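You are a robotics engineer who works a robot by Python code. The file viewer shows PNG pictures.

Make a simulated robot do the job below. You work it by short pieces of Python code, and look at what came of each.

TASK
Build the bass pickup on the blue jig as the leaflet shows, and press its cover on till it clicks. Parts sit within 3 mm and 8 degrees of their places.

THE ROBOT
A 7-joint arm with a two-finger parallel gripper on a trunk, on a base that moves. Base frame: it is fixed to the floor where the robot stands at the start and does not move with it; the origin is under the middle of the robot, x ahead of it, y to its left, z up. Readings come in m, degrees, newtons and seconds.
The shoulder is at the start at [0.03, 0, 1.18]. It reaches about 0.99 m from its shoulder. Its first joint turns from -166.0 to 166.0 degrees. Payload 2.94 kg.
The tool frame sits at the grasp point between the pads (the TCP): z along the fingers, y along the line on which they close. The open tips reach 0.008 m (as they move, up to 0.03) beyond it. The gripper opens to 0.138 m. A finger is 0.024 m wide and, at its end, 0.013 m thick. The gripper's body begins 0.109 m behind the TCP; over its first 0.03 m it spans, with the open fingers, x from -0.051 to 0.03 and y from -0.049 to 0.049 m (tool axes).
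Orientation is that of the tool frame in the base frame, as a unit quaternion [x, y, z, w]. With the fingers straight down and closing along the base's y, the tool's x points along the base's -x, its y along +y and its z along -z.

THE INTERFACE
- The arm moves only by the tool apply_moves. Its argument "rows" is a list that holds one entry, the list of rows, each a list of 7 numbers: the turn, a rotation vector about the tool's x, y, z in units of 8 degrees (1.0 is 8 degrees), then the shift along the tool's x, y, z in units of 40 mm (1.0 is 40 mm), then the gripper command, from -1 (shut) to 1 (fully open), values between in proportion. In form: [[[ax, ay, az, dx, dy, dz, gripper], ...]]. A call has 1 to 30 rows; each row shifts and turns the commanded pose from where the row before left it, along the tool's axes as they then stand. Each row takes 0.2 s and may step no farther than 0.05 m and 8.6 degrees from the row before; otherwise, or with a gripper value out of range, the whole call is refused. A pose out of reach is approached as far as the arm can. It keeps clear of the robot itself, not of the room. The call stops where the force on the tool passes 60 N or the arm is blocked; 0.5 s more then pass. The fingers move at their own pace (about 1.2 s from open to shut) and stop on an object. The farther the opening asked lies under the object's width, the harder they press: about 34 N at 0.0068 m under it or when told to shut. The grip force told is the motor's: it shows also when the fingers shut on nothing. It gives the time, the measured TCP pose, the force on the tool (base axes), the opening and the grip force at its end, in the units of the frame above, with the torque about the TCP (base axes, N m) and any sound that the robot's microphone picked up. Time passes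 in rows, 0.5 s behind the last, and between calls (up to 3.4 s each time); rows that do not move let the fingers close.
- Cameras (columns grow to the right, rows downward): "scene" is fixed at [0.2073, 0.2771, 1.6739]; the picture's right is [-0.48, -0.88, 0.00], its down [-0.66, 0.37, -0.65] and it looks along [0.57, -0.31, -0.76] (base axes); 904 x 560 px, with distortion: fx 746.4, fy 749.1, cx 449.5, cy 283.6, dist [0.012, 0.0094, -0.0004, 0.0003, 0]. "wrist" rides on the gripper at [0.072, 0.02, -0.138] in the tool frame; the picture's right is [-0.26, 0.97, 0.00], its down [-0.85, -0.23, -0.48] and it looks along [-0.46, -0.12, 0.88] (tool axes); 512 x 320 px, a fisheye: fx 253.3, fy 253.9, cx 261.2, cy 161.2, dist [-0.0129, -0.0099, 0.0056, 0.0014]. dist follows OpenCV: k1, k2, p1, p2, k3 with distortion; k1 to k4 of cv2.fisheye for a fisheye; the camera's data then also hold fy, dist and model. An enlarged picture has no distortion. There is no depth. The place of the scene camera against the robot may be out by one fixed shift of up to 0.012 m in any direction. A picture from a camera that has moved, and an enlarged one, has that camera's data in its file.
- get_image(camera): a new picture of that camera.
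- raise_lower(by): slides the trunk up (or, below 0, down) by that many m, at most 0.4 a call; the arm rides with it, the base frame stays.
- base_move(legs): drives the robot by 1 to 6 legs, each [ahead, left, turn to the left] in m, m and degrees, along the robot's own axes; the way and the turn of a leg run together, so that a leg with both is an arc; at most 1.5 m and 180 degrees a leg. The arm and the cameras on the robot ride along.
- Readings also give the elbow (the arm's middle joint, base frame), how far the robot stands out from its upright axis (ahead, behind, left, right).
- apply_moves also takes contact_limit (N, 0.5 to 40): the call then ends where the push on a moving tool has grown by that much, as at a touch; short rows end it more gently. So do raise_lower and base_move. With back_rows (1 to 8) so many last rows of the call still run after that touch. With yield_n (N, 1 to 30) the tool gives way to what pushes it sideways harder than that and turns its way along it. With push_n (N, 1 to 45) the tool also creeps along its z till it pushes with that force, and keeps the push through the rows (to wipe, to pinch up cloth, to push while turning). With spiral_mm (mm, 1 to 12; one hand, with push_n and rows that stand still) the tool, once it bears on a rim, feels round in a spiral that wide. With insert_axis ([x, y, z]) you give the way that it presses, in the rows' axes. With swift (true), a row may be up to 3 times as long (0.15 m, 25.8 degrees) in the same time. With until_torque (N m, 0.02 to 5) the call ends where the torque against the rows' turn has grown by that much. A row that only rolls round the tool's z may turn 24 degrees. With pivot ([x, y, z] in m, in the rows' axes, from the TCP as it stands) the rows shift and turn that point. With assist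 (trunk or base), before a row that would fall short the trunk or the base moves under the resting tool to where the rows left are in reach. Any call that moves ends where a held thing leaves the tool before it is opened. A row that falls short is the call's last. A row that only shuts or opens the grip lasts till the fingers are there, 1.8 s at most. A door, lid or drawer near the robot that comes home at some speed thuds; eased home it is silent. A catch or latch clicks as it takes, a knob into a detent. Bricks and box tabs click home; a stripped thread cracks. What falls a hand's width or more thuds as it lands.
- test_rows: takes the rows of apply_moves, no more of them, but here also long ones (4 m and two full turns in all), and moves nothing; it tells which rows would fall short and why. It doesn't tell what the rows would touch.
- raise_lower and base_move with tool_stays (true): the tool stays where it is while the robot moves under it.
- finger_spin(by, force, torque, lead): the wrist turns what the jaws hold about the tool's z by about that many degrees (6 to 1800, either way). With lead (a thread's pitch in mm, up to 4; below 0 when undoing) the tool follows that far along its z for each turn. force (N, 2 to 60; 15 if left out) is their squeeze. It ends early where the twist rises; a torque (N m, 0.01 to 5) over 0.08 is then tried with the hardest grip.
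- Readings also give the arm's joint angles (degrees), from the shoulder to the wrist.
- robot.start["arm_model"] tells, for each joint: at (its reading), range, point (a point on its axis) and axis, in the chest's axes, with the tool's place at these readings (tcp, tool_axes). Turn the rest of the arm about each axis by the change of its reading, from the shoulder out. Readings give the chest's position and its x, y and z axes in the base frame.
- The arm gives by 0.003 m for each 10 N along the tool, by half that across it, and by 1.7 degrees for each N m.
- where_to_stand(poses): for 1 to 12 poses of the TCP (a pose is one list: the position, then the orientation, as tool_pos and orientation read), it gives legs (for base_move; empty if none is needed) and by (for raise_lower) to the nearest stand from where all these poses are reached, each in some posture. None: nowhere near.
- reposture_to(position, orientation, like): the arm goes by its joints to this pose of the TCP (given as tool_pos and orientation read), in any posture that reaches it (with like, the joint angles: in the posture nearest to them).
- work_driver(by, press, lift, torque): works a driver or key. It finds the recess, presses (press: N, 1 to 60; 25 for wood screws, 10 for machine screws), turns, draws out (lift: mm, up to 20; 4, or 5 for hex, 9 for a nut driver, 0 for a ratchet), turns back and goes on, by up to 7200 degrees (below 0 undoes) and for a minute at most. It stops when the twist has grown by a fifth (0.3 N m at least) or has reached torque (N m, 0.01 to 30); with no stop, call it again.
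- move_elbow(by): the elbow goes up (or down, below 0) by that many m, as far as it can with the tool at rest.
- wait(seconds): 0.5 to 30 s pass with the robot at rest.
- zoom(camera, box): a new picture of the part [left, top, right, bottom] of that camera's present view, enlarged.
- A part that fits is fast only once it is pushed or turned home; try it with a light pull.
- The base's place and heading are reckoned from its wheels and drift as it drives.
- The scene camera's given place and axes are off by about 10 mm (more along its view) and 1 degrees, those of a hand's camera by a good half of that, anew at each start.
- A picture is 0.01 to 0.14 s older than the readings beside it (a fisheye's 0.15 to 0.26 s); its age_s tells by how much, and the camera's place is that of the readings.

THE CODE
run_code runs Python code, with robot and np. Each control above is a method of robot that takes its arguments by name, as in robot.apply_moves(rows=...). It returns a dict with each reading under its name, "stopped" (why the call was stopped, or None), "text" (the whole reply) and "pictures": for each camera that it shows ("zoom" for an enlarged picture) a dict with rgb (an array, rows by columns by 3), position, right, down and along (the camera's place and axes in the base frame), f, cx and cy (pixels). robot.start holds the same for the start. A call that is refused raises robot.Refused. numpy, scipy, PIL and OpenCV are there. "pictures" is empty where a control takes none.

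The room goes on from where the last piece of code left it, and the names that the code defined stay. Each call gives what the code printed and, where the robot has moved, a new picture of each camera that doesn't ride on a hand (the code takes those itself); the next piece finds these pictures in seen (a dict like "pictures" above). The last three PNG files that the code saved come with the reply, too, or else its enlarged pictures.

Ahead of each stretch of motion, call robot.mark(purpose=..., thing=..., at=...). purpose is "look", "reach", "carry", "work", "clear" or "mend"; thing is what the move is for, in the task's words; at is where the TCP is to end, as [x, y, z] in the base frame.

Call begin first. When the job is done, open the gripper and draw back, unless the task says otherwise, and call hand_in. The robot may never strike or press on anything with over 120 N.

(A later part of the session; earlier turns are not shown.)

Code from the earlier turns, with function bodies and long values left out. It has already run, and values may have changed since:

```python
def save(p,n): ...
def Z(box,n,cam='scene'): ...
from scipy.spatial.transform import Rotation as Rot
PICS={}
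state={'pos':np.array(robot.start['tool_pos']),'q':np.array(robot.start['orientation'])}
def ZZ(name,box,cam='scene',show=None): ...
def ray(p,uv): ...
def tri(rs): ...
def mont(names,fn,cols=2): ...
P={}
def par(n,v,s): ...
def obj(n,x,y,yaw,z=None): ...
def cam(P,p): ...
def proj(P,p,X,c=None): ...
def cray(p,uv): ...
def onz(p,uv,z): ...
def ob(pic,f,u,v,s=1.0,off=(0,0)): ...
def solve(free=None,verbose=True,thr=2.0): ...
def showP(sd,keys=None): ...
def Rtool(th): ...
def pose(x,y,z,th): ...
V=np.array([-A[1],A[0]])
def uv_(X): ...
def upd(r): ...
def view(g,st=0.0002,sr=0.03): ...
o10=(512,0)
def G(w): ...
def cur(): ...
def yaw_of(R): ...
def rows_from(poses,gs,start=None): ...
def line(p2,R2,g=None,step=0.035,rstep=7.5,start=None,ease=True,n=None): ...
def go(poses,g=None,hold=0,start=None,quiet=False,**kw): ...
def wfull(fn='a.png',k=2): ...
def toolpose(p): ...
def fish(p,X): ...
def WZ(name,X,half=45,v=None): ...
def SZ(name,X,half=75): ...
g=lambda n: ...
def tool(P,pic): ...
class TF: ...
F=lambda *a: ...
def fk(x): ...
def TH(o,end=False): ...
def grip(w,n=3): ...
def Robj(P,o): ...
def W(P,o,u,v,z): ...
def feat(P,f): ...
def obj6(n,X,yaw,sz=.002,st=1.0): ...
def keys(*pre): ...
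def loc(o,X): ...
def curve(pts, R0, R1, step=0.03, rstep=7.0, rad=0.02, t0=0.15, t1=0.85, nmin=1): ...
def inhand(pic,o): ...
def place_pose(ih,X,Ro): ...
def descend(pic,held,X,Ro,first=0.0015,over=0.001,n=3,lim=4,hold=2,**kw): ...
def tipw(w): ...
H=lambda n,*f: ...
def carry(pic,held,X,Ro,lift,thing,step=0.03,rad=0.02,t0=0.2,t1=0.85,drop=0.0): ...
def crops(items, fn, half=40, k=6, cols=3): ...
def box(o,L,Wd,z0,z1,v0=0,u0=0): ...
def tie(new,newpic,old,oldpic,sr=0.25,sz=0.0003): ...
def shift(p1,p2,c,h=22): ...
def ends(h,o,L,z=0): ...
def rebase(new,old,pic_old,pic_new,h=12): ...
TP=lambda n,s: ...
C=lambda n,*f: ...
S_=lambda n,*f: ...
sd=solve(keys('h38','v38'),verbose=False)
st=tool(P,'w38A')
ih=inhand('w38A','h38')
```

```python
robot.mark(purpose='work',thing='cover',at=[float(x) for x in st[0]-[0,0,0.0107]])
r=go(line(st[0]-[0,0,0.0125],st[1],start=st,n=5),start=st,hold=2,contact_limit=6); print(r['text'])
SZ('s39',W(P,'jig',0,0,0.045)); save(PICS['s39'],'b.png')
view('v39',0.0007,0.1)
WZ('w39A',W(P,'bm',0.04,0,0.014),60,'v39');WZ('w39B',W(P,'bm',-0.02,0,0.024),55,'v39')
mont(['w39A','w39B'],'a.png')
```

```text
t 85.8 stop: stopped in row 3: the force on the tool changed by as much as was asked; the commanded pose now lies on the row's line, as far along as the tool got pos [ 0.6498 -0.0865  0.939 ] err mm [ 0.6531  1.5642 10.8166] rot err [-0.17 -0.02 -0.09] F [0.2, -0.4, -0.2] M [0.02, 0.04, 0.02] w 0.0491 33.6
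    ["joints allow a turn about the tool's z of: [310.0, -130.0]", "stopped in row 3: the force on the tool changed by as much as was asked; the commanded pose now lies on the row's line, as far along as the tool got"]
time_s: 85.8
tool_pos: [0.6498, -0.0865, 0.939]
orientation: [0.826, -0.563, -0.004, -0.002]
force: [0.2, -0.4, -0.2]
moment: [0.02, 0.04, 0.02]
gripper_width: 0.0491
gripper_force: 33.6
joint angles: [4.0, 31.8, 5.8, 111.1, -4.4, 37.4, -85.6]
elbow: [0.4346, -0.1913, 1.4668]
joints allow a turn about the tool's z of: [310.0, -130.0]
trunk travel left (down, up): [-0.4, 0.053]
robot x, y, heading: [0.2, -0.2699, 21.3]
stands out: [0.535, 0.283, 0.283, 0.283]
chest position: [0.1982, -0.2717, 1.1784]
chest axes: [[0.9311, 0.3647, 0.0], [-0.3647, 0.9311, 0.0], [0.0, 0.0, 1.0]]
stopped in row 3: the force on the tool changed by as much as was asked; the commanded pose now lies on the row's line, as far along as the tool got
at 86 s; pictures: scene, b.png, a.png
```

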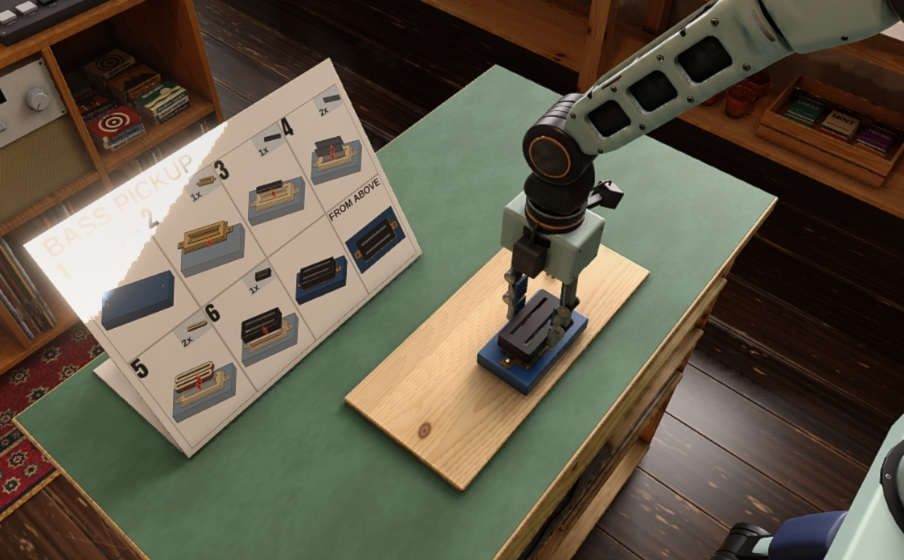

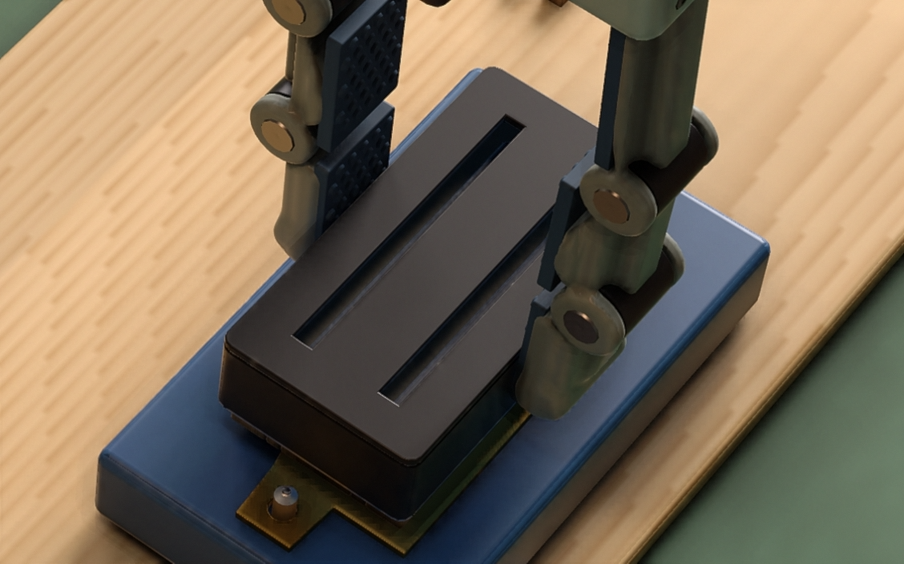

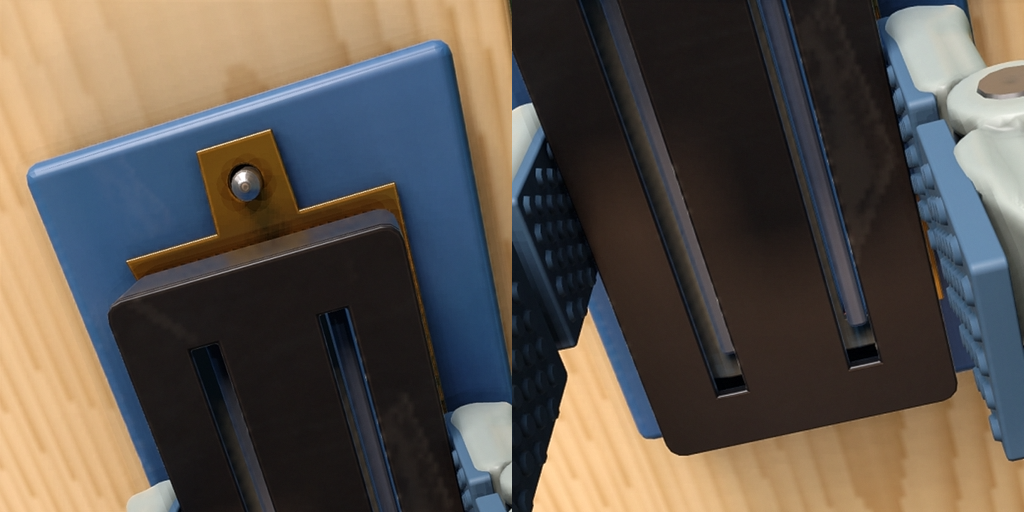

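```python
obj6('h39',W(P,'bm',0,0,0.0095),P['bm_a'])
for f,u,v in [(('tab',1,1),196,151),(('tab',1,-1),271,129),(('pl',1,1),126,260),(('pl',1,-1),395,183)]: ob('w39A',H('bm',*f),u,v,1.2)
ob('w39A',('pin',1),244,186,1.2)
for f,u,v in [((1,1,1),187,350),((1,1,-1),219,341),((1,-1,-1),317,314),((1,-1,1),350,305)]: ob('w39A',S_('h39',*f),u,v,1.5)
for f,u,v in [((-1,1,1),717,399),((-1,1,-1),749,392),((-1,-1,-1),849,370),((-1,-1,1),882,363)]: ob('w39B',S_('h39',*f),u,v,1.5,o10)
s_,cc=shift('s38','s39',(305,330),25); s2,cc2=shift('s38','s39',(515,112),20); print(s_,cc,s2,cc2)
for f,u,v in [((-1,1,1),295,326),((-1,1,-1),316,340),((-1,-1,-1),381,382),((-1,-1,1),403,396)]: ob('s39',S_('h39',*f),u+s_[0],v+s_[1])
for f,u,v in [((1,1,1),509,105),((1,1,-1),529,118)]: ob('s39',S_('h39',*f),u+s2[0],v+s2[1])
sd=solve(keys('h39','v39'),verbose=False);tie('h39','w39A','h38','w38A',0.3,0.0004);sd=solve(keys('h39','v39'),verbose=False); showP(sd,keys('h39','v39'))
ends('h39','bm',0.093)
st=tool(P,'w39A'); print(st[0],state['pos']);ih=inhand('w39A','h39'); print(ih[0]*1000,ih[1].as_rotvec(degrees=True))
print(shift('s38','s39',(403,548),12),shift('s38','s39',(245,515),14))
```

```text
[-3.8817  9.3301] 0.9791112403748005 [-2.3349  8.2502] 0.9973175164037441
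predicted [ 0.6485 -0.0875  0.9029] [-68.3527   0.0989   0.0529]
v39_tx=0.02(0.29)  v39_rx=-0.01(0.09)  v39_ty=-0.17(0.26)  v39_ry=-0.00(0.09)  v39_tz=-0.58(0.43)  v39_rz=-0.00(0.07)  h39_x=648.52(0.15)  h39_y=-87.49(0.14)  h39_z=33.96(0.20)  h39_a=-68.51(0.10)  h39_p=-0.35(3.12)  h39_q=1.20(4.72)
[45.522  -0.34   10.1439]
[-47.477    0.1089  10.1109]
[ 0.6486 -0.0872  0.9389] [ 0.6498 -0.0865  0.939 ]
[ 0.4677  0.1297 35.9865] [-179.8397    0.0244    0.5366]
(array([0.0805, 0.0118], dtype=float32), 0.9832612879691183) (array([-0.1988,  0.0156], dtype=float32), 0.9432654826353517)
at 86 s; pictures: none, as the robot has not moved
```

```python
def onplane(pic,uv,o,z):
    p,d=cray(pic,uv); a=loc(o,p); b=Robj(P,o).inv().apply(d); return (a+b*(z-a[2])/b[2])*1000
inner=box('h37',.093,.045,0,0)
crops([('w37B',(200,345),inner),('w37B',(335,315),inner),('s37',(500,90),inner),('w37B',(200,345),[]),('w37B',(335,315),[]),('s37',(500,90),[])],'a.png',half=42,k=6)
print(onplane('w37B',(198,339),'h37',0),onplane('w37B',(334,310),'h37',0),onplane('s37',(503,90),'h37',0),onplane('s37',(450,130),'h37',0))
```

```text
[-46.7474  15.4203   0.    ] [-46.9845  -9.82     0.    ] [46.5665 18.9193 -0.    ] [30.1977 21.3488  0.    ]
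at 86 s; pictures: a.png
```

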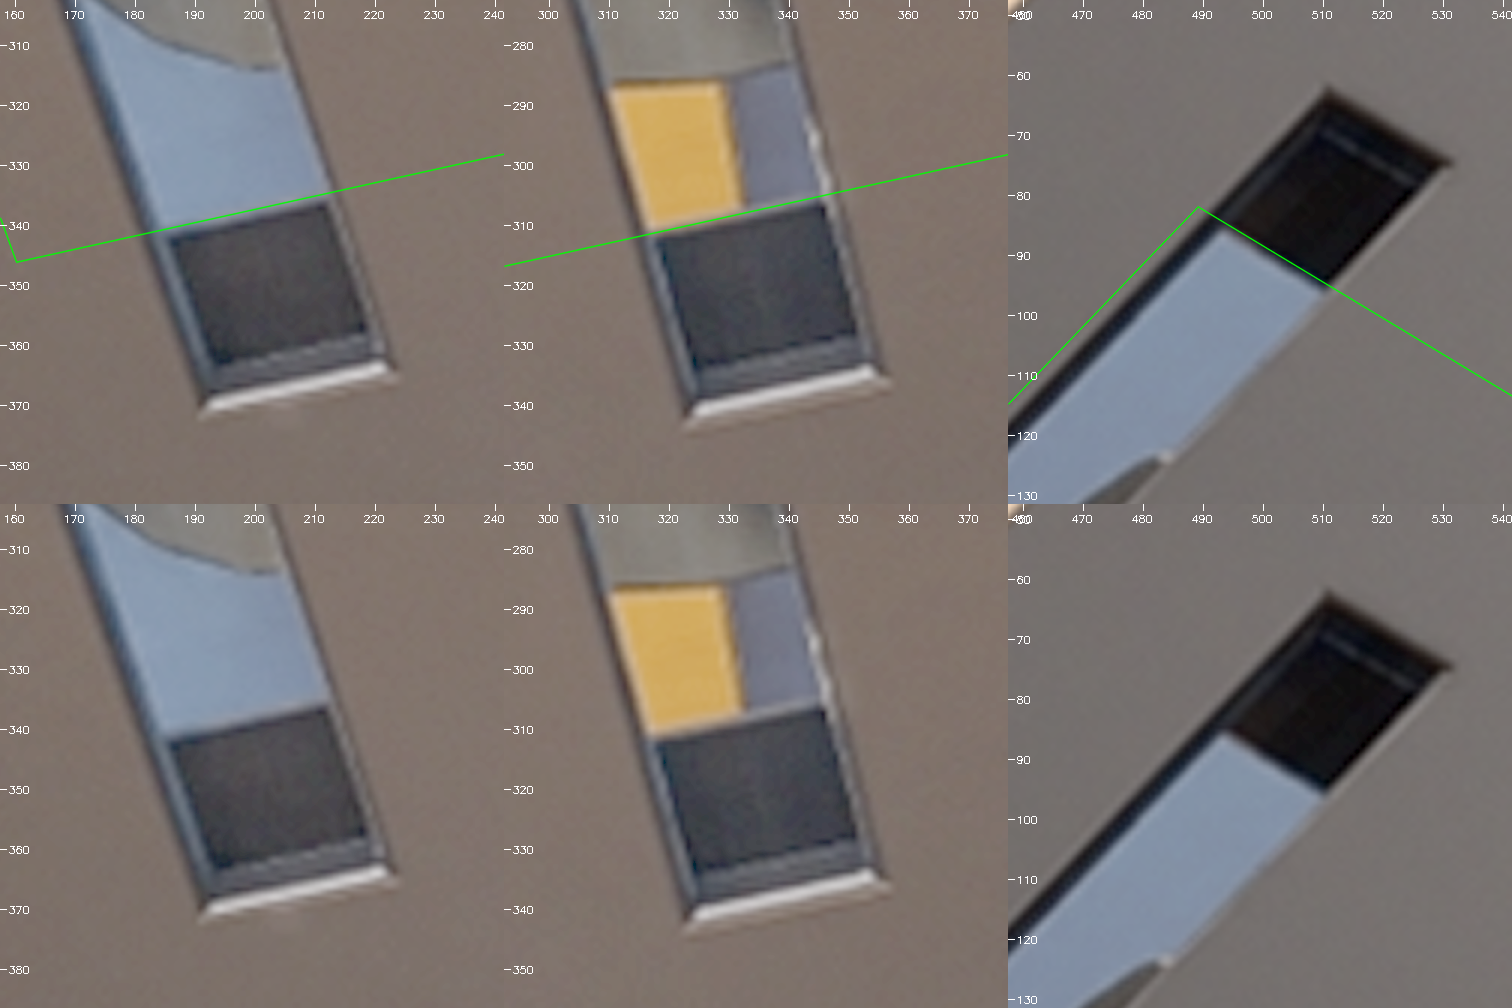

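```python
st=tool(P,'w39A'); Rb=Robj(P,'bm')
R2=Rot.from_euler('z',0.22,degrees=True)*st[1]
path=line(st[0]+Rb.apply([0.0011,0.0001,0]),R2,start=st,n=3)
r=go(path,start=st,hold=5,push_n=3); print(r['text'])
SZ('s40',W(P,'jig',0,0,0.045)); save(PICS['s40'],'b.png')
view('v40',0.0007,0.1)
WZ('w40A',W(P,'bm',0.04,0,0.014),60,'v40');WZ('w40B',W(P,'bm',-0.02,0,0.024),55,'v40')
mont(['w40A','w40B'],'a.png')
```

```text
t 87.6 stop: None pos [ 0.6498 -0.0872  0.9306] err mm [ 0.7032  0.9625 -8.2861] rot err [0.02 0.02 0.32] F [-0.2, 0.6, 2.3] M [0.01, -0.01, -0.02] w 0.0491 33.1
    ['mean force: [-0.08, 0.0, 0.25]', "joints allow a turn about the tool's z of: [310.0, -130.0]"]
time_s: 87.6
tool_pos: [0.6498, -0.0872, 0.9306]
orientation: [0.829, -0.559, -0.003, -0.001]
force: [-0.2, 0.6, 2.3]
mean force: [-0.08, 0.0, 0.25]
moment: [0.01, -0.01, -0.02]
gripper_width: 0.0491
gripper_force: 33.1
joint angles: [4.1, 32.7, 5.8, 111.2, -4.7, 36.5, -85.9]
elbow: [0.4384, -0.1901, 1.4683]
joints allow a turn about the tool's z of: [310.0, -130.0]
trunk travel left (down, up): [-0.4, 0.053]
robot x, y, heading: [0.2, -0.2699, 21.3]
stands out: [0.535, 0.283, 0.283, 0.283]
chest position: [0.1981, -0.2717, 1.1785]
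chest axes: [[0.9311, 0.3647, 0.0002], [-0.3647, 0.9311, 0.0], [-0.0002, 0.0, 1.0]]
at 88 s; pictures: scene, b.png, a.png
```

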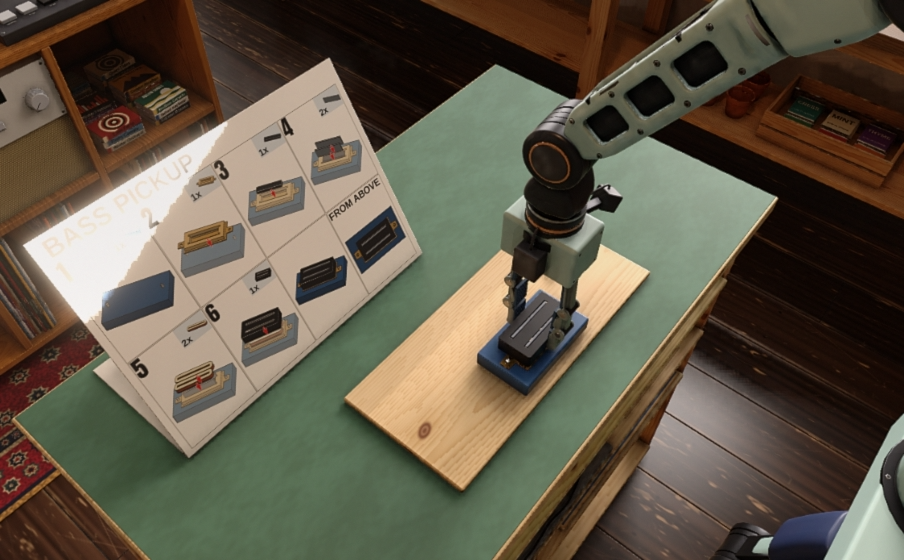

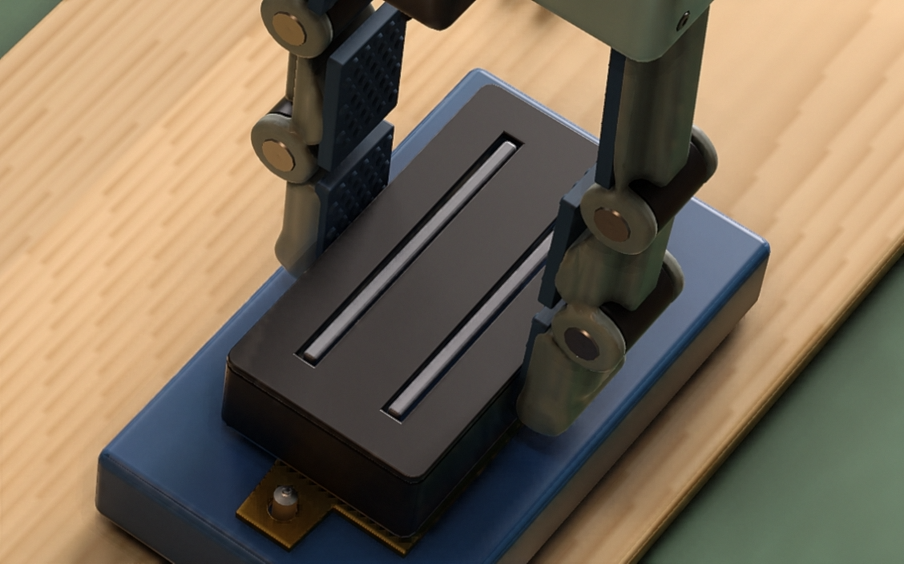

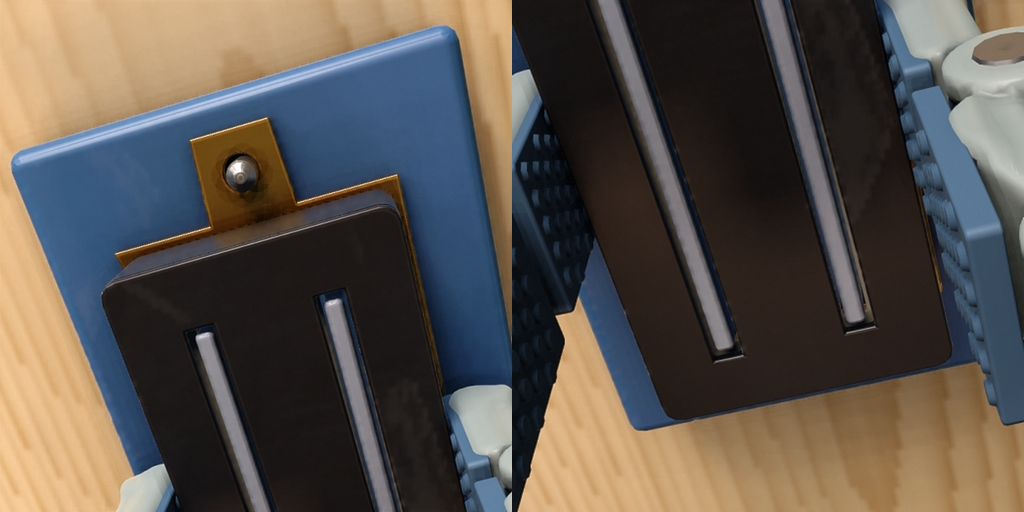

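```python
robot.mark(purpose='work',thing='cover',at=[float(x) for x in state['pos']-[0,0,0.001]])
r=upd(robot.apply_moves(rows=[[[0.]*6+[state['g']]]*6],push_n=20)); print(r['text'])
SZ('s41',W(P,'jig',0,0,0.045)); save(PICS['s41'],'b.png')
print(shift('s40','s41',(305,355),25),shift('s40','s41',(508,145),20),shift('s40','s41',(245,515),14))
```

```text
time_s: 89.0
tool_pos: [0.649, -0.0888, 0.9298]
orientation: [0.829, -0.559, -0.002, -0.002]
force: [-2.8, 0.6, 18.4]
mean force: [-1.84, -0.49, 16.6]
moment: [-0.11, 0.09, -0.03]
gripper_width: 0.0491
gripper_force: 33.7
joint angles: [4.0, 33.0, 5.7, 110.9, -4.9, 36.4, -85.8]
elbow: [0.4386, -0.1936, 1.4659]
joints allow a turn about the tool's z of: [310.0, -130.0]
trunk travel left (down, up): [-0.4, 0.053]
robot x, y, heading: [0.2, -0.2699, 21.3]
stands out: [0.535, 0.283, 0.283, 0.283]
chest position: [0.1969, -0.272, 1.1792]
chest axes: [[0.9311, 0.3647, 0.0017], [-0.3647, 0.9311, 0.0], [-0.0016, -0.0006, 1.0]]
heard: snap
(array([-0.5234,  1.4833], dtype=float32), 0.9461447732863639) (array([0.4204, 0.4817], dtype=float32), 0.945987886054952) (array([ 0.6816, -0.0717], dtype=float32), 0.9930065405948155)
at 89 s; pictures: scene, b.png
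```

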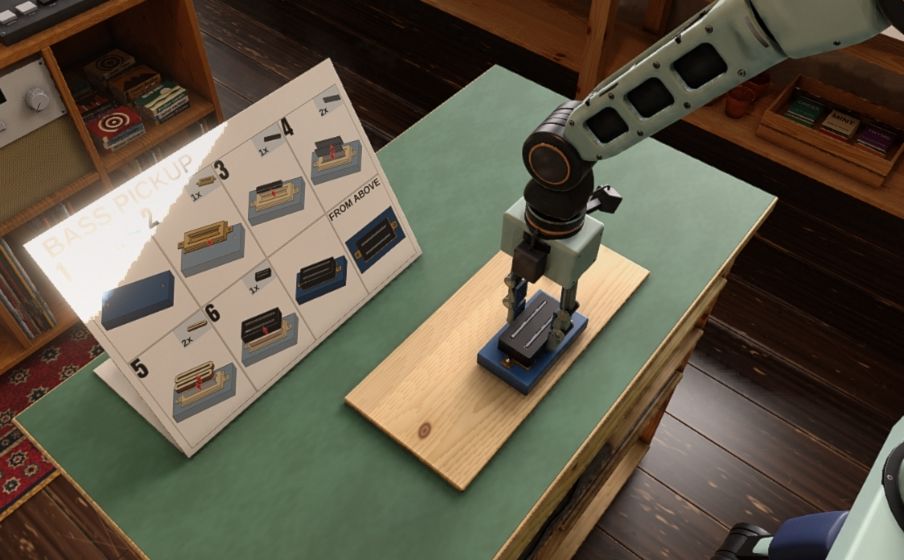

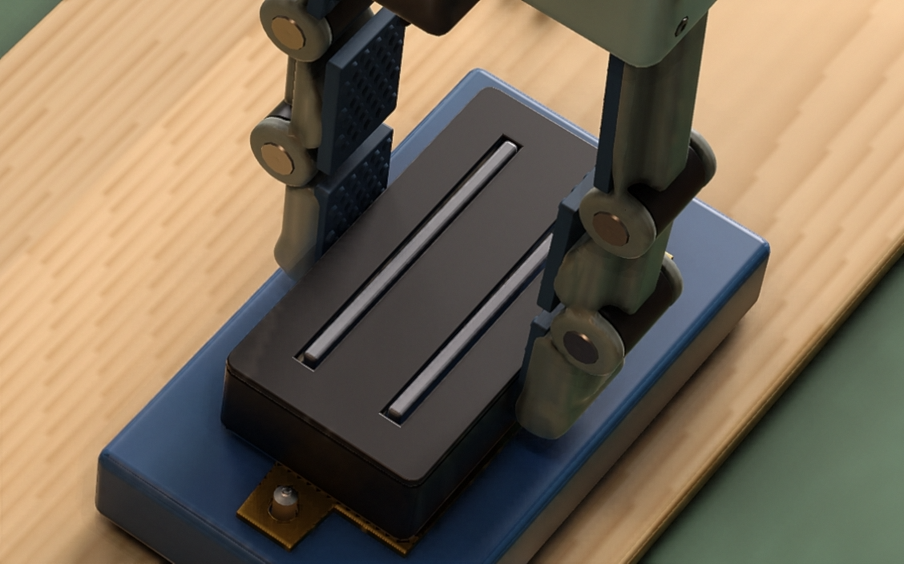

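```python
p,R=cur()
robot.mark(purpose='work',thing='cover',at=[float(x) for x in p+[0,0,0.003]])
r=go(line(p+[0,0,0.0075],R,n=3),hold=2); print(r['text'])
SZ('s42',W(P,'jig',0,0,0.045)); save(PICS['s42'],'b.png')
print('cover',shift('s41','s42',(305,355),25),'tab',shift('s41','s42',(243,515),10),shift('s41','s42',(403,546),10))
crops([('s41',(290,500),[]),('s42',(290,500),[])],'a.png',half=80,k=4,cols=2)
```

```text
t 90.1 stop: None pos [ 0.6491 -0.0888  0.9299] err mm [ 0.1  0.  -7.4] rot err [-0.1   0.06  0.  ] F [-1.1, 0.6, 2.8] M [-0.07, -0.02, -0.04] w 0.0491 33.4
    ['mean force: [-0.45, 0.77, 2.3]', "joints allow a turn about the tool's z of: [310.0, -130.0]"]
time_s: 90.1
tool_pos: [0.6491, -0.0888, 0.9299]
orientation: [0.829, -0.559, -0.002, -0.001]
force: [-1.1, 0.6, 2.8]
mean force: [-0.45, 0.77, 2.3]
moment: [-0.07, -0.02, -0.04]
gripper_width: 0.0491
gripper_force: 33.4
joint angles: [4.1, 32.8, 5.8, 111.2, -4.9, 36.4, -85.7]
elbow: [0.4389, -0.1888, 1.4646]
joints allow a turn about the tool's z of: [310.0, -130.0]
trunk travel left (down, up): [-0.4, 0.053]
robot x, y, heading: [0.2, -0.2699, 21.3]
stands out: [0.535, 0.283, 0.283, 0.283]
chest position: [0.1991, -0.271, 1.1797]
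chest axes: [[0.9311, 0.3647, 0.0002], [-0.3647, 0.9311, -0.0001], [-0.0002, 0.0, 1.0]]
cover (array([-0.2164, -0.5519], dtype=float32), 0.9981943932235223) tab (array([-0.2211, -0.5083], dtype=float32), 0.993909560053301) (array([-0.1502, -0.5138], dtype=float32), 0.982936217675294)
at 90 s; pictures: scene, b.png, a.png
```

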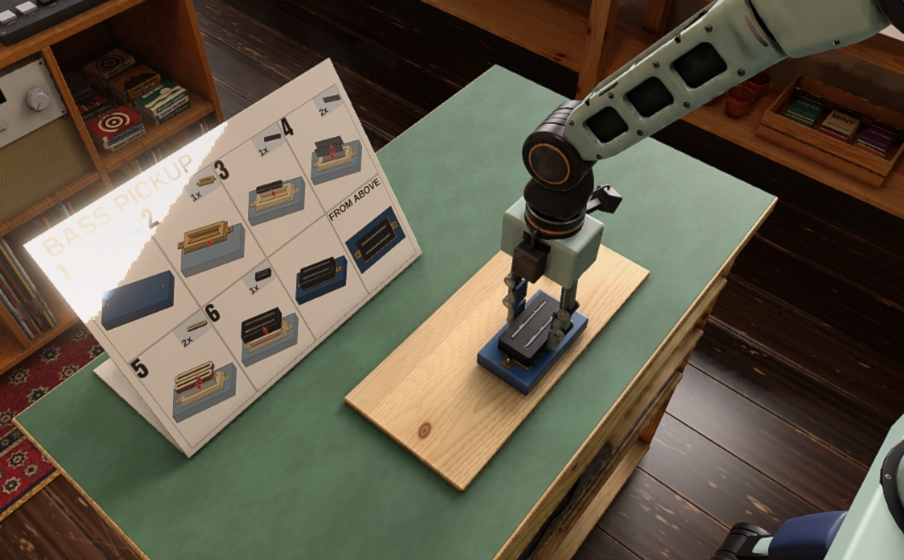

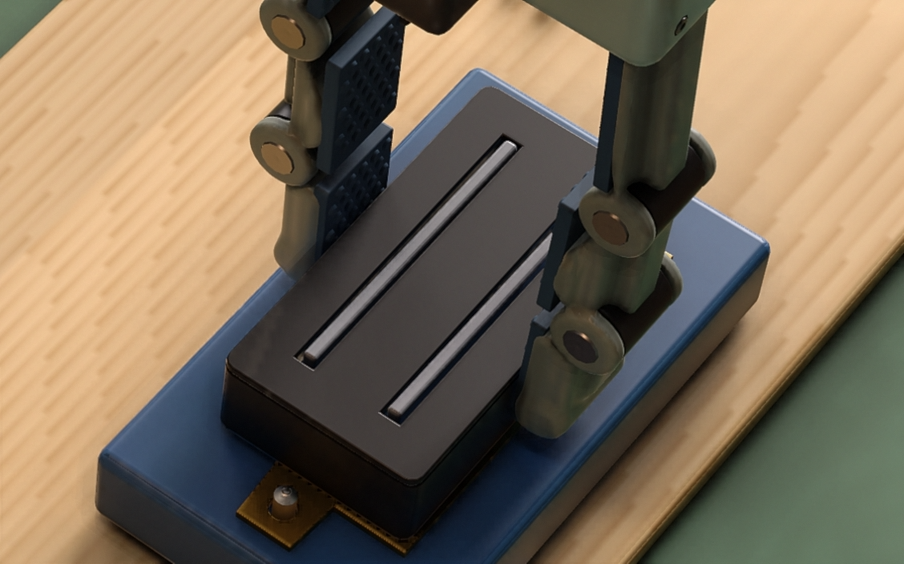

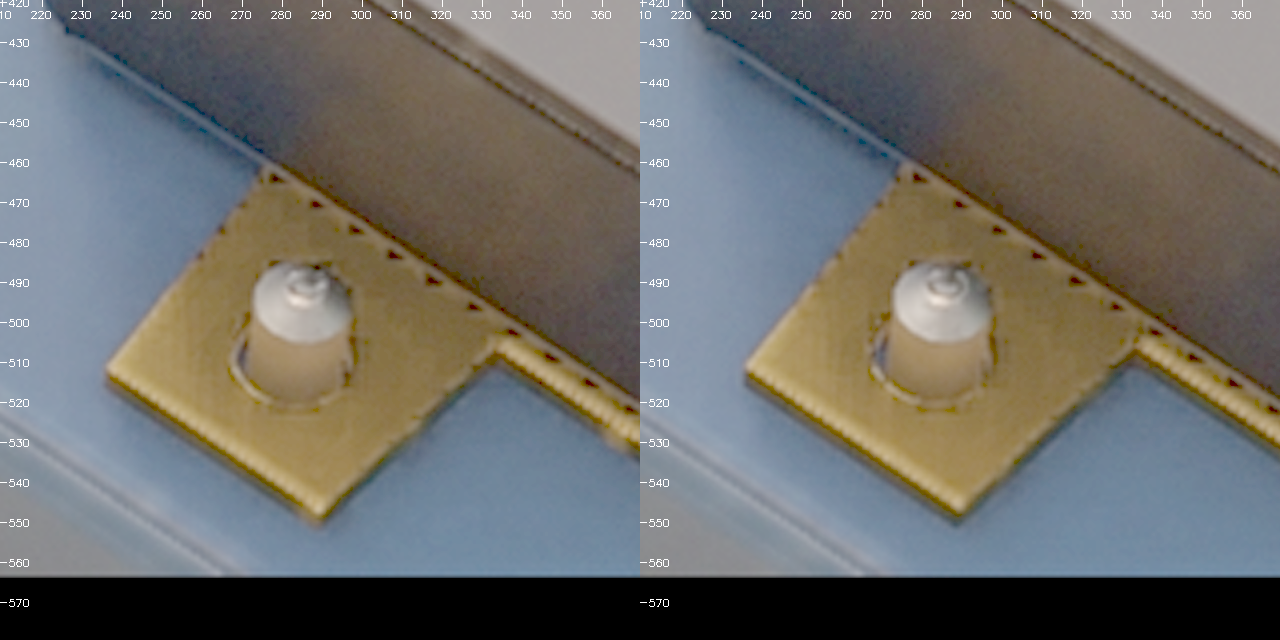

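```python
p,R=cur()
r=go(line(p+[0,0,0.0042],R,n=2),hold=3)
SZ('s43',W(P,'jig',0,0,0.045)); save(PICS['s43'],'b.png')
print('cover',shift('s42','s43',(305,355),25),'tab',shift('s42','s43',(243,515),12),shift('s42','s43',(403,546),12))
crops([('s42',(290,490),[]),('s43',(290,490),[])],'a.png',half=70,k=4,cols=2)
```

```text
t 91.2 stop: None pos [ 0.6488 -0.0882  0.9346] err mm [-0.3  0.6  0.5] rot err [ 0.03  0.25 -0.16] F [0.0, -0.1, -2.6] M [-0.01, 0.0, 0.02] w 0.0491 33.1
    ['mean force: [-0.41, 1.13, -3.45]', "joints allow a turn about the tool's z of: [310.0, -130.0]"]
Traceback (most recent call last):
  File "code113", line 5, in <module>
    print('cover',shift('s42','s43',(305,355),25),'tab',shift('s42','s43',(243,515),12),shift('s42','s43',(403,546),12))
                                                        ~~~~~^^^^^^^^^^^^^^^^^^^^^^^^^^
  File "code49", line 7, in shift
    cc,wm=cv2.findTransformECC(a,b,wm,cv2.MOTION_TRANSLATION,(3,100,1e-5),None,3)
          ~~~~~~~~~~~~~~~~~~~~^^^^^^^^^^^^^^^^^^^^^^^^^^^^^^^^^^^^^^^^^^^^^^^^^^^
cv2.error: OpenCV(4.12.0) /io/opencv/modules/video/src/ecc.cpp:589: error: (-7:Iterations do not converge) The algorithm stopped before its convergence. The correlation is going to be minimized. Images may be uncorrelated or non-overlapped in function 'findTransformECC'
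at 91 s; pictures: scene, b.png
```

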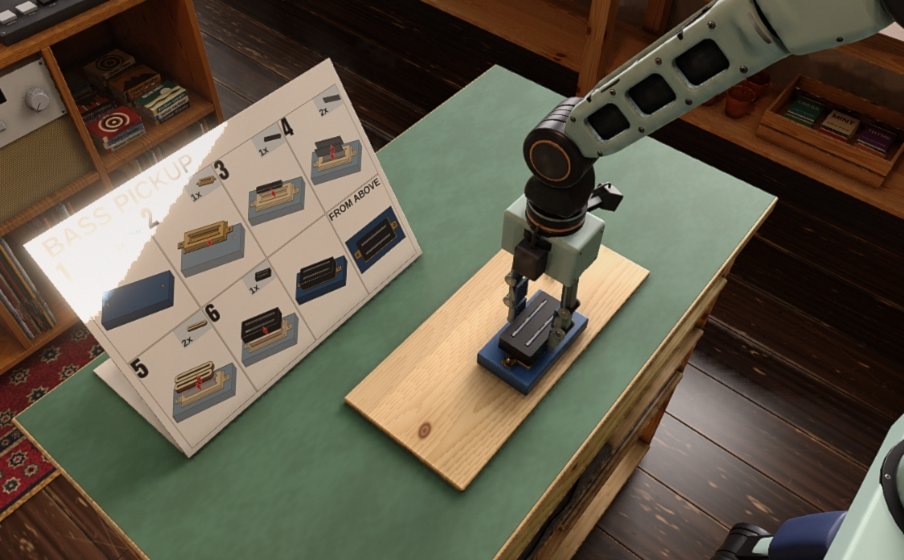

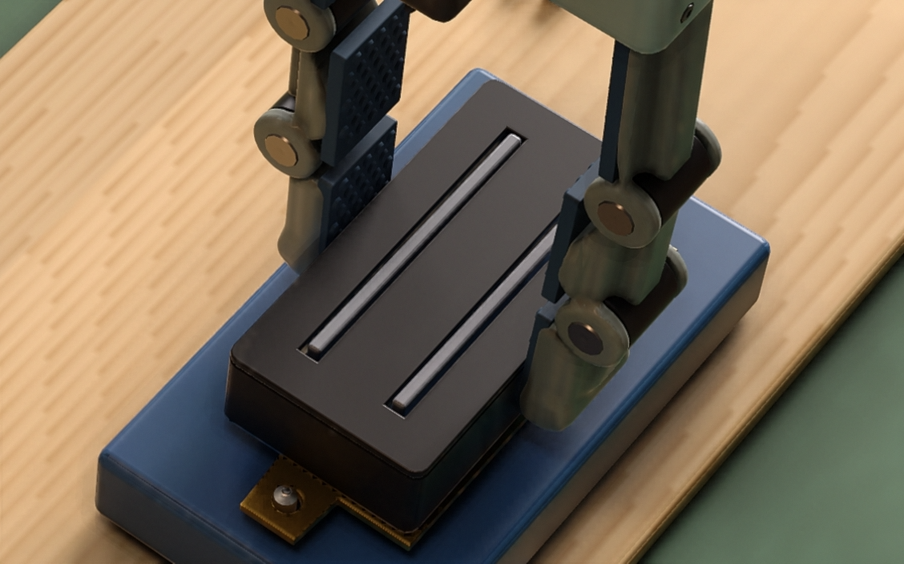

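```python
p,R=cur()
robot.mark(purpose='carry',thing='bass pickup',at=[float(x) for x in p-[0,0,0.0045]])
r=go(line(p-[0,0,0.0075],R,n=4),hold=2,contact_limit=8)
SZ('s44',W(P,'jig',0,0,0.045)); save(PICS['s44'],'b.png')
for c,h in[((305,355),25),((508,145),20),((245,515),14),((403,546),12)]:
    try: print(c,shift('s42','s44',c,h))
    except Exception as e: print(c,'no match')
```

```text
t 92.8 stop: stopped in row 6: the force on the tool changed by as much as was asked; the commanded pose now lies on the row's line, as far along as the tool got pos [ 0.6509 -0.0885  0.9306] err mm [ 2.1 -0.3  3.5] rot err [-0.13 -0.19  0.16] F [0.2, -0.4, -0.9] M [-0.06, -0.06, 0.0] w 0.0491 33.6
    ['mean force: [-1.88, -0.34, 8.41]', "joints allow a turn about the tool's z of: [310.0, -130.0]", "stopped in row 6: the force on the tool changed by as much as was asked; the commanded pose now lies on the row's line, as far along as the tool got"]
(305, 355) (array([ 0.0158, -0.2927], dtype=float32), 0.9980431883711113)
(508, 145) (array([ 0.0616, -0.3367], dtype=float32), 0.9982179086250593)
(245, 515) (array([ 0.1437, -0.3313], dtype=float32), 0.9947415997032335)
(403, 546) (array([ 0.1778, -0.3529], dtype=float32), 0.9900465235127044)
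at 93 s; pictures: scene, b.png
```

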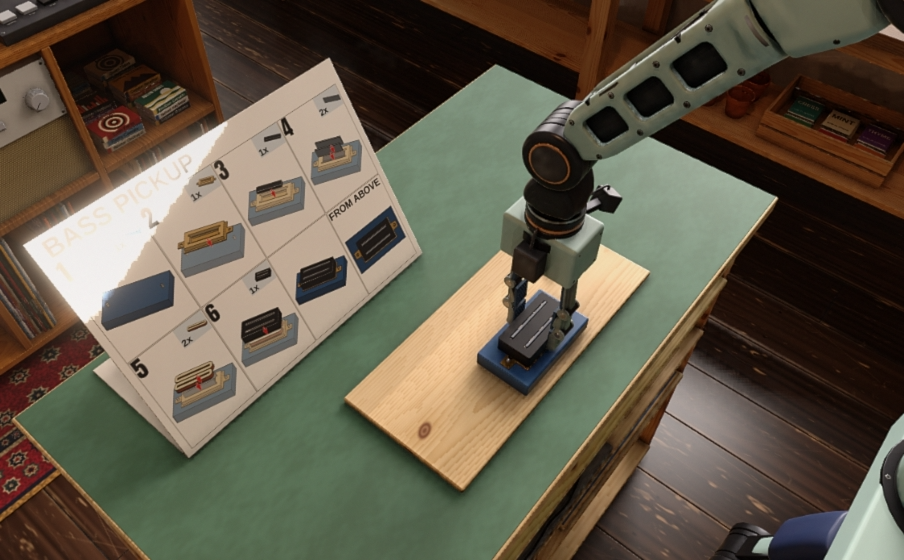

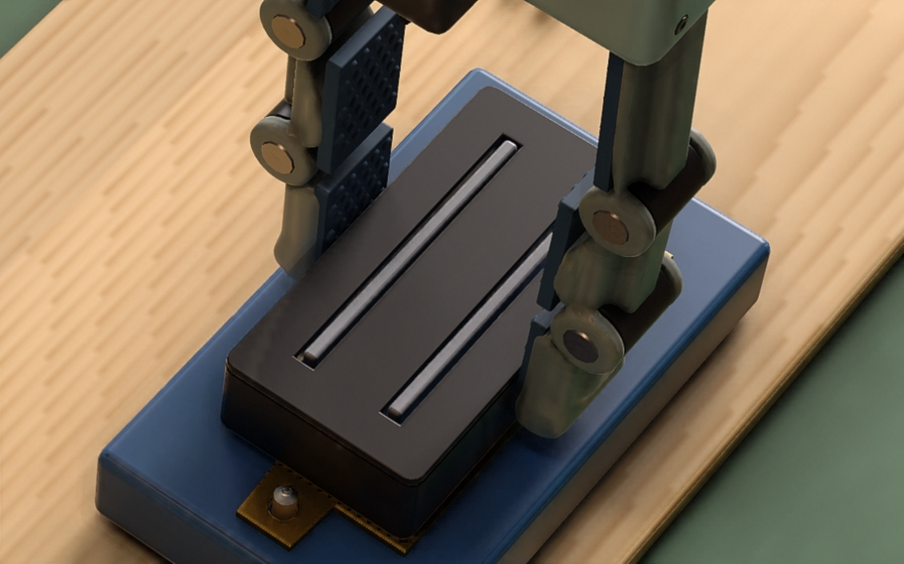

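```python
p,R=cur()
end=p+np.r_[-0.07*V,0.15]
robot.mark(purpose='clear',thing='bass pickup',at=[float(x) for x in end])
path=[(p,R),(p+[0,0,0.002],R)]+curve([p+[0,0,0.002],p+[0,0,0.07],end],R,R,step=0.035,rad=0.03)
r=go(path,[G(0.066)]*3+[G(0.09)]*(len(path)-3),hold=2)
```

```text
t 95.6 stop: None pos [ 0.5848 -0.1149  1.0811] err mm [-0.9581 -0.7771  0.5   ] rot err [ 0.09 -0.06 -0.1 ] F [-0.9, -0.4, -0.3] M [0.02, 0.01, 0.0] w 0.0897 0.1
    ['mean force: [-0.76, 0.03, 0.34]', "joints allow a turn about the tool's z of: [260.0, -80.0]"]
at 96 s; pictures: scene
```

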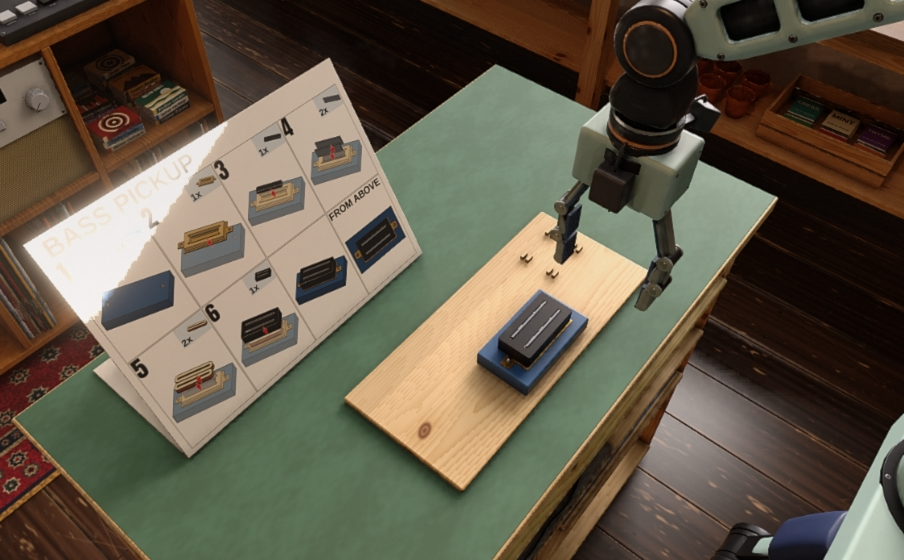

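```python
view('v45',0.001,0.1)
WZ('w45',W(P,'bm',0,0,0.012),75,'v45'); save(PICS['w45'],'a.png')
SZ('s45',W(P,'jig',0,0,0.03)); save(PICS['s45'],'b.png')
for c in [(108,420),(775,205),(415,555)]:
    try: print('jig',c,shift('s8j','s45',c,8))
    except Exception as e: print(c,'no match')
```

```text
jig (108, 420) (array([-0.2045,  0.8984], dtype=float32), 0.9990038954879169)
jig (775, 205) (array([ 0.2537, -3.5905], dtype=float32), 0.4931788797468786)
jig (415, 555) (array([-12.7255,  16.2827], dtype=float32), 0.896027138397415)
at 96 s; pictures: a.png, b.png
```

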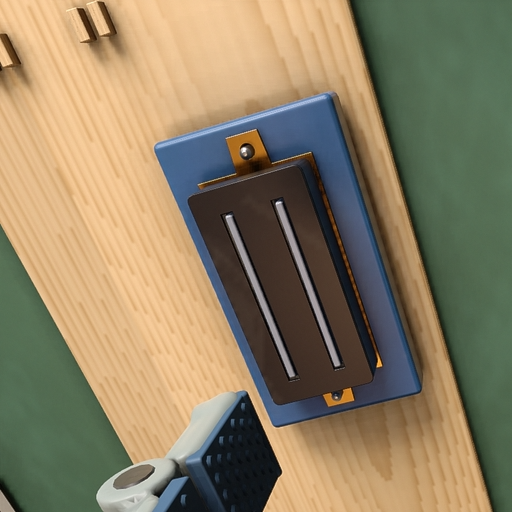

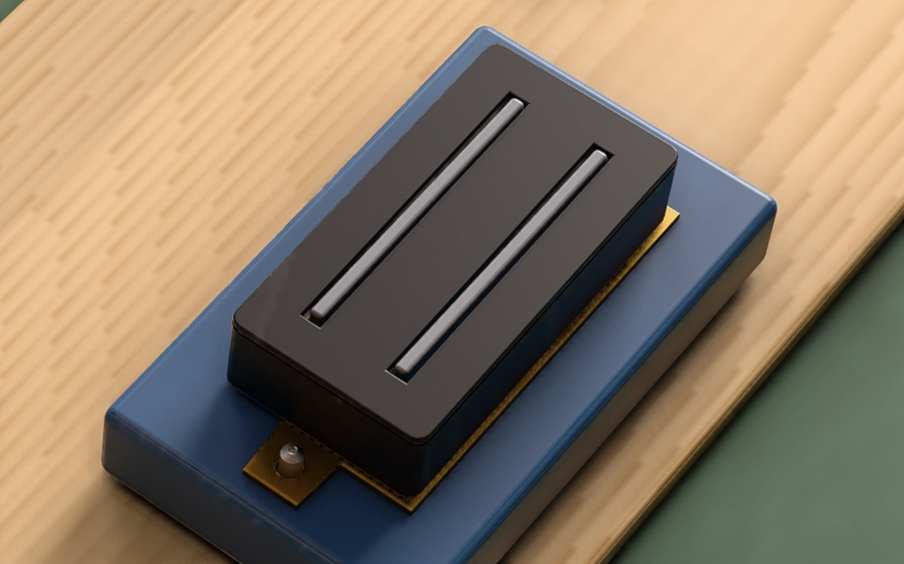

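Request:
hand_in()

```text
Handed in.
```

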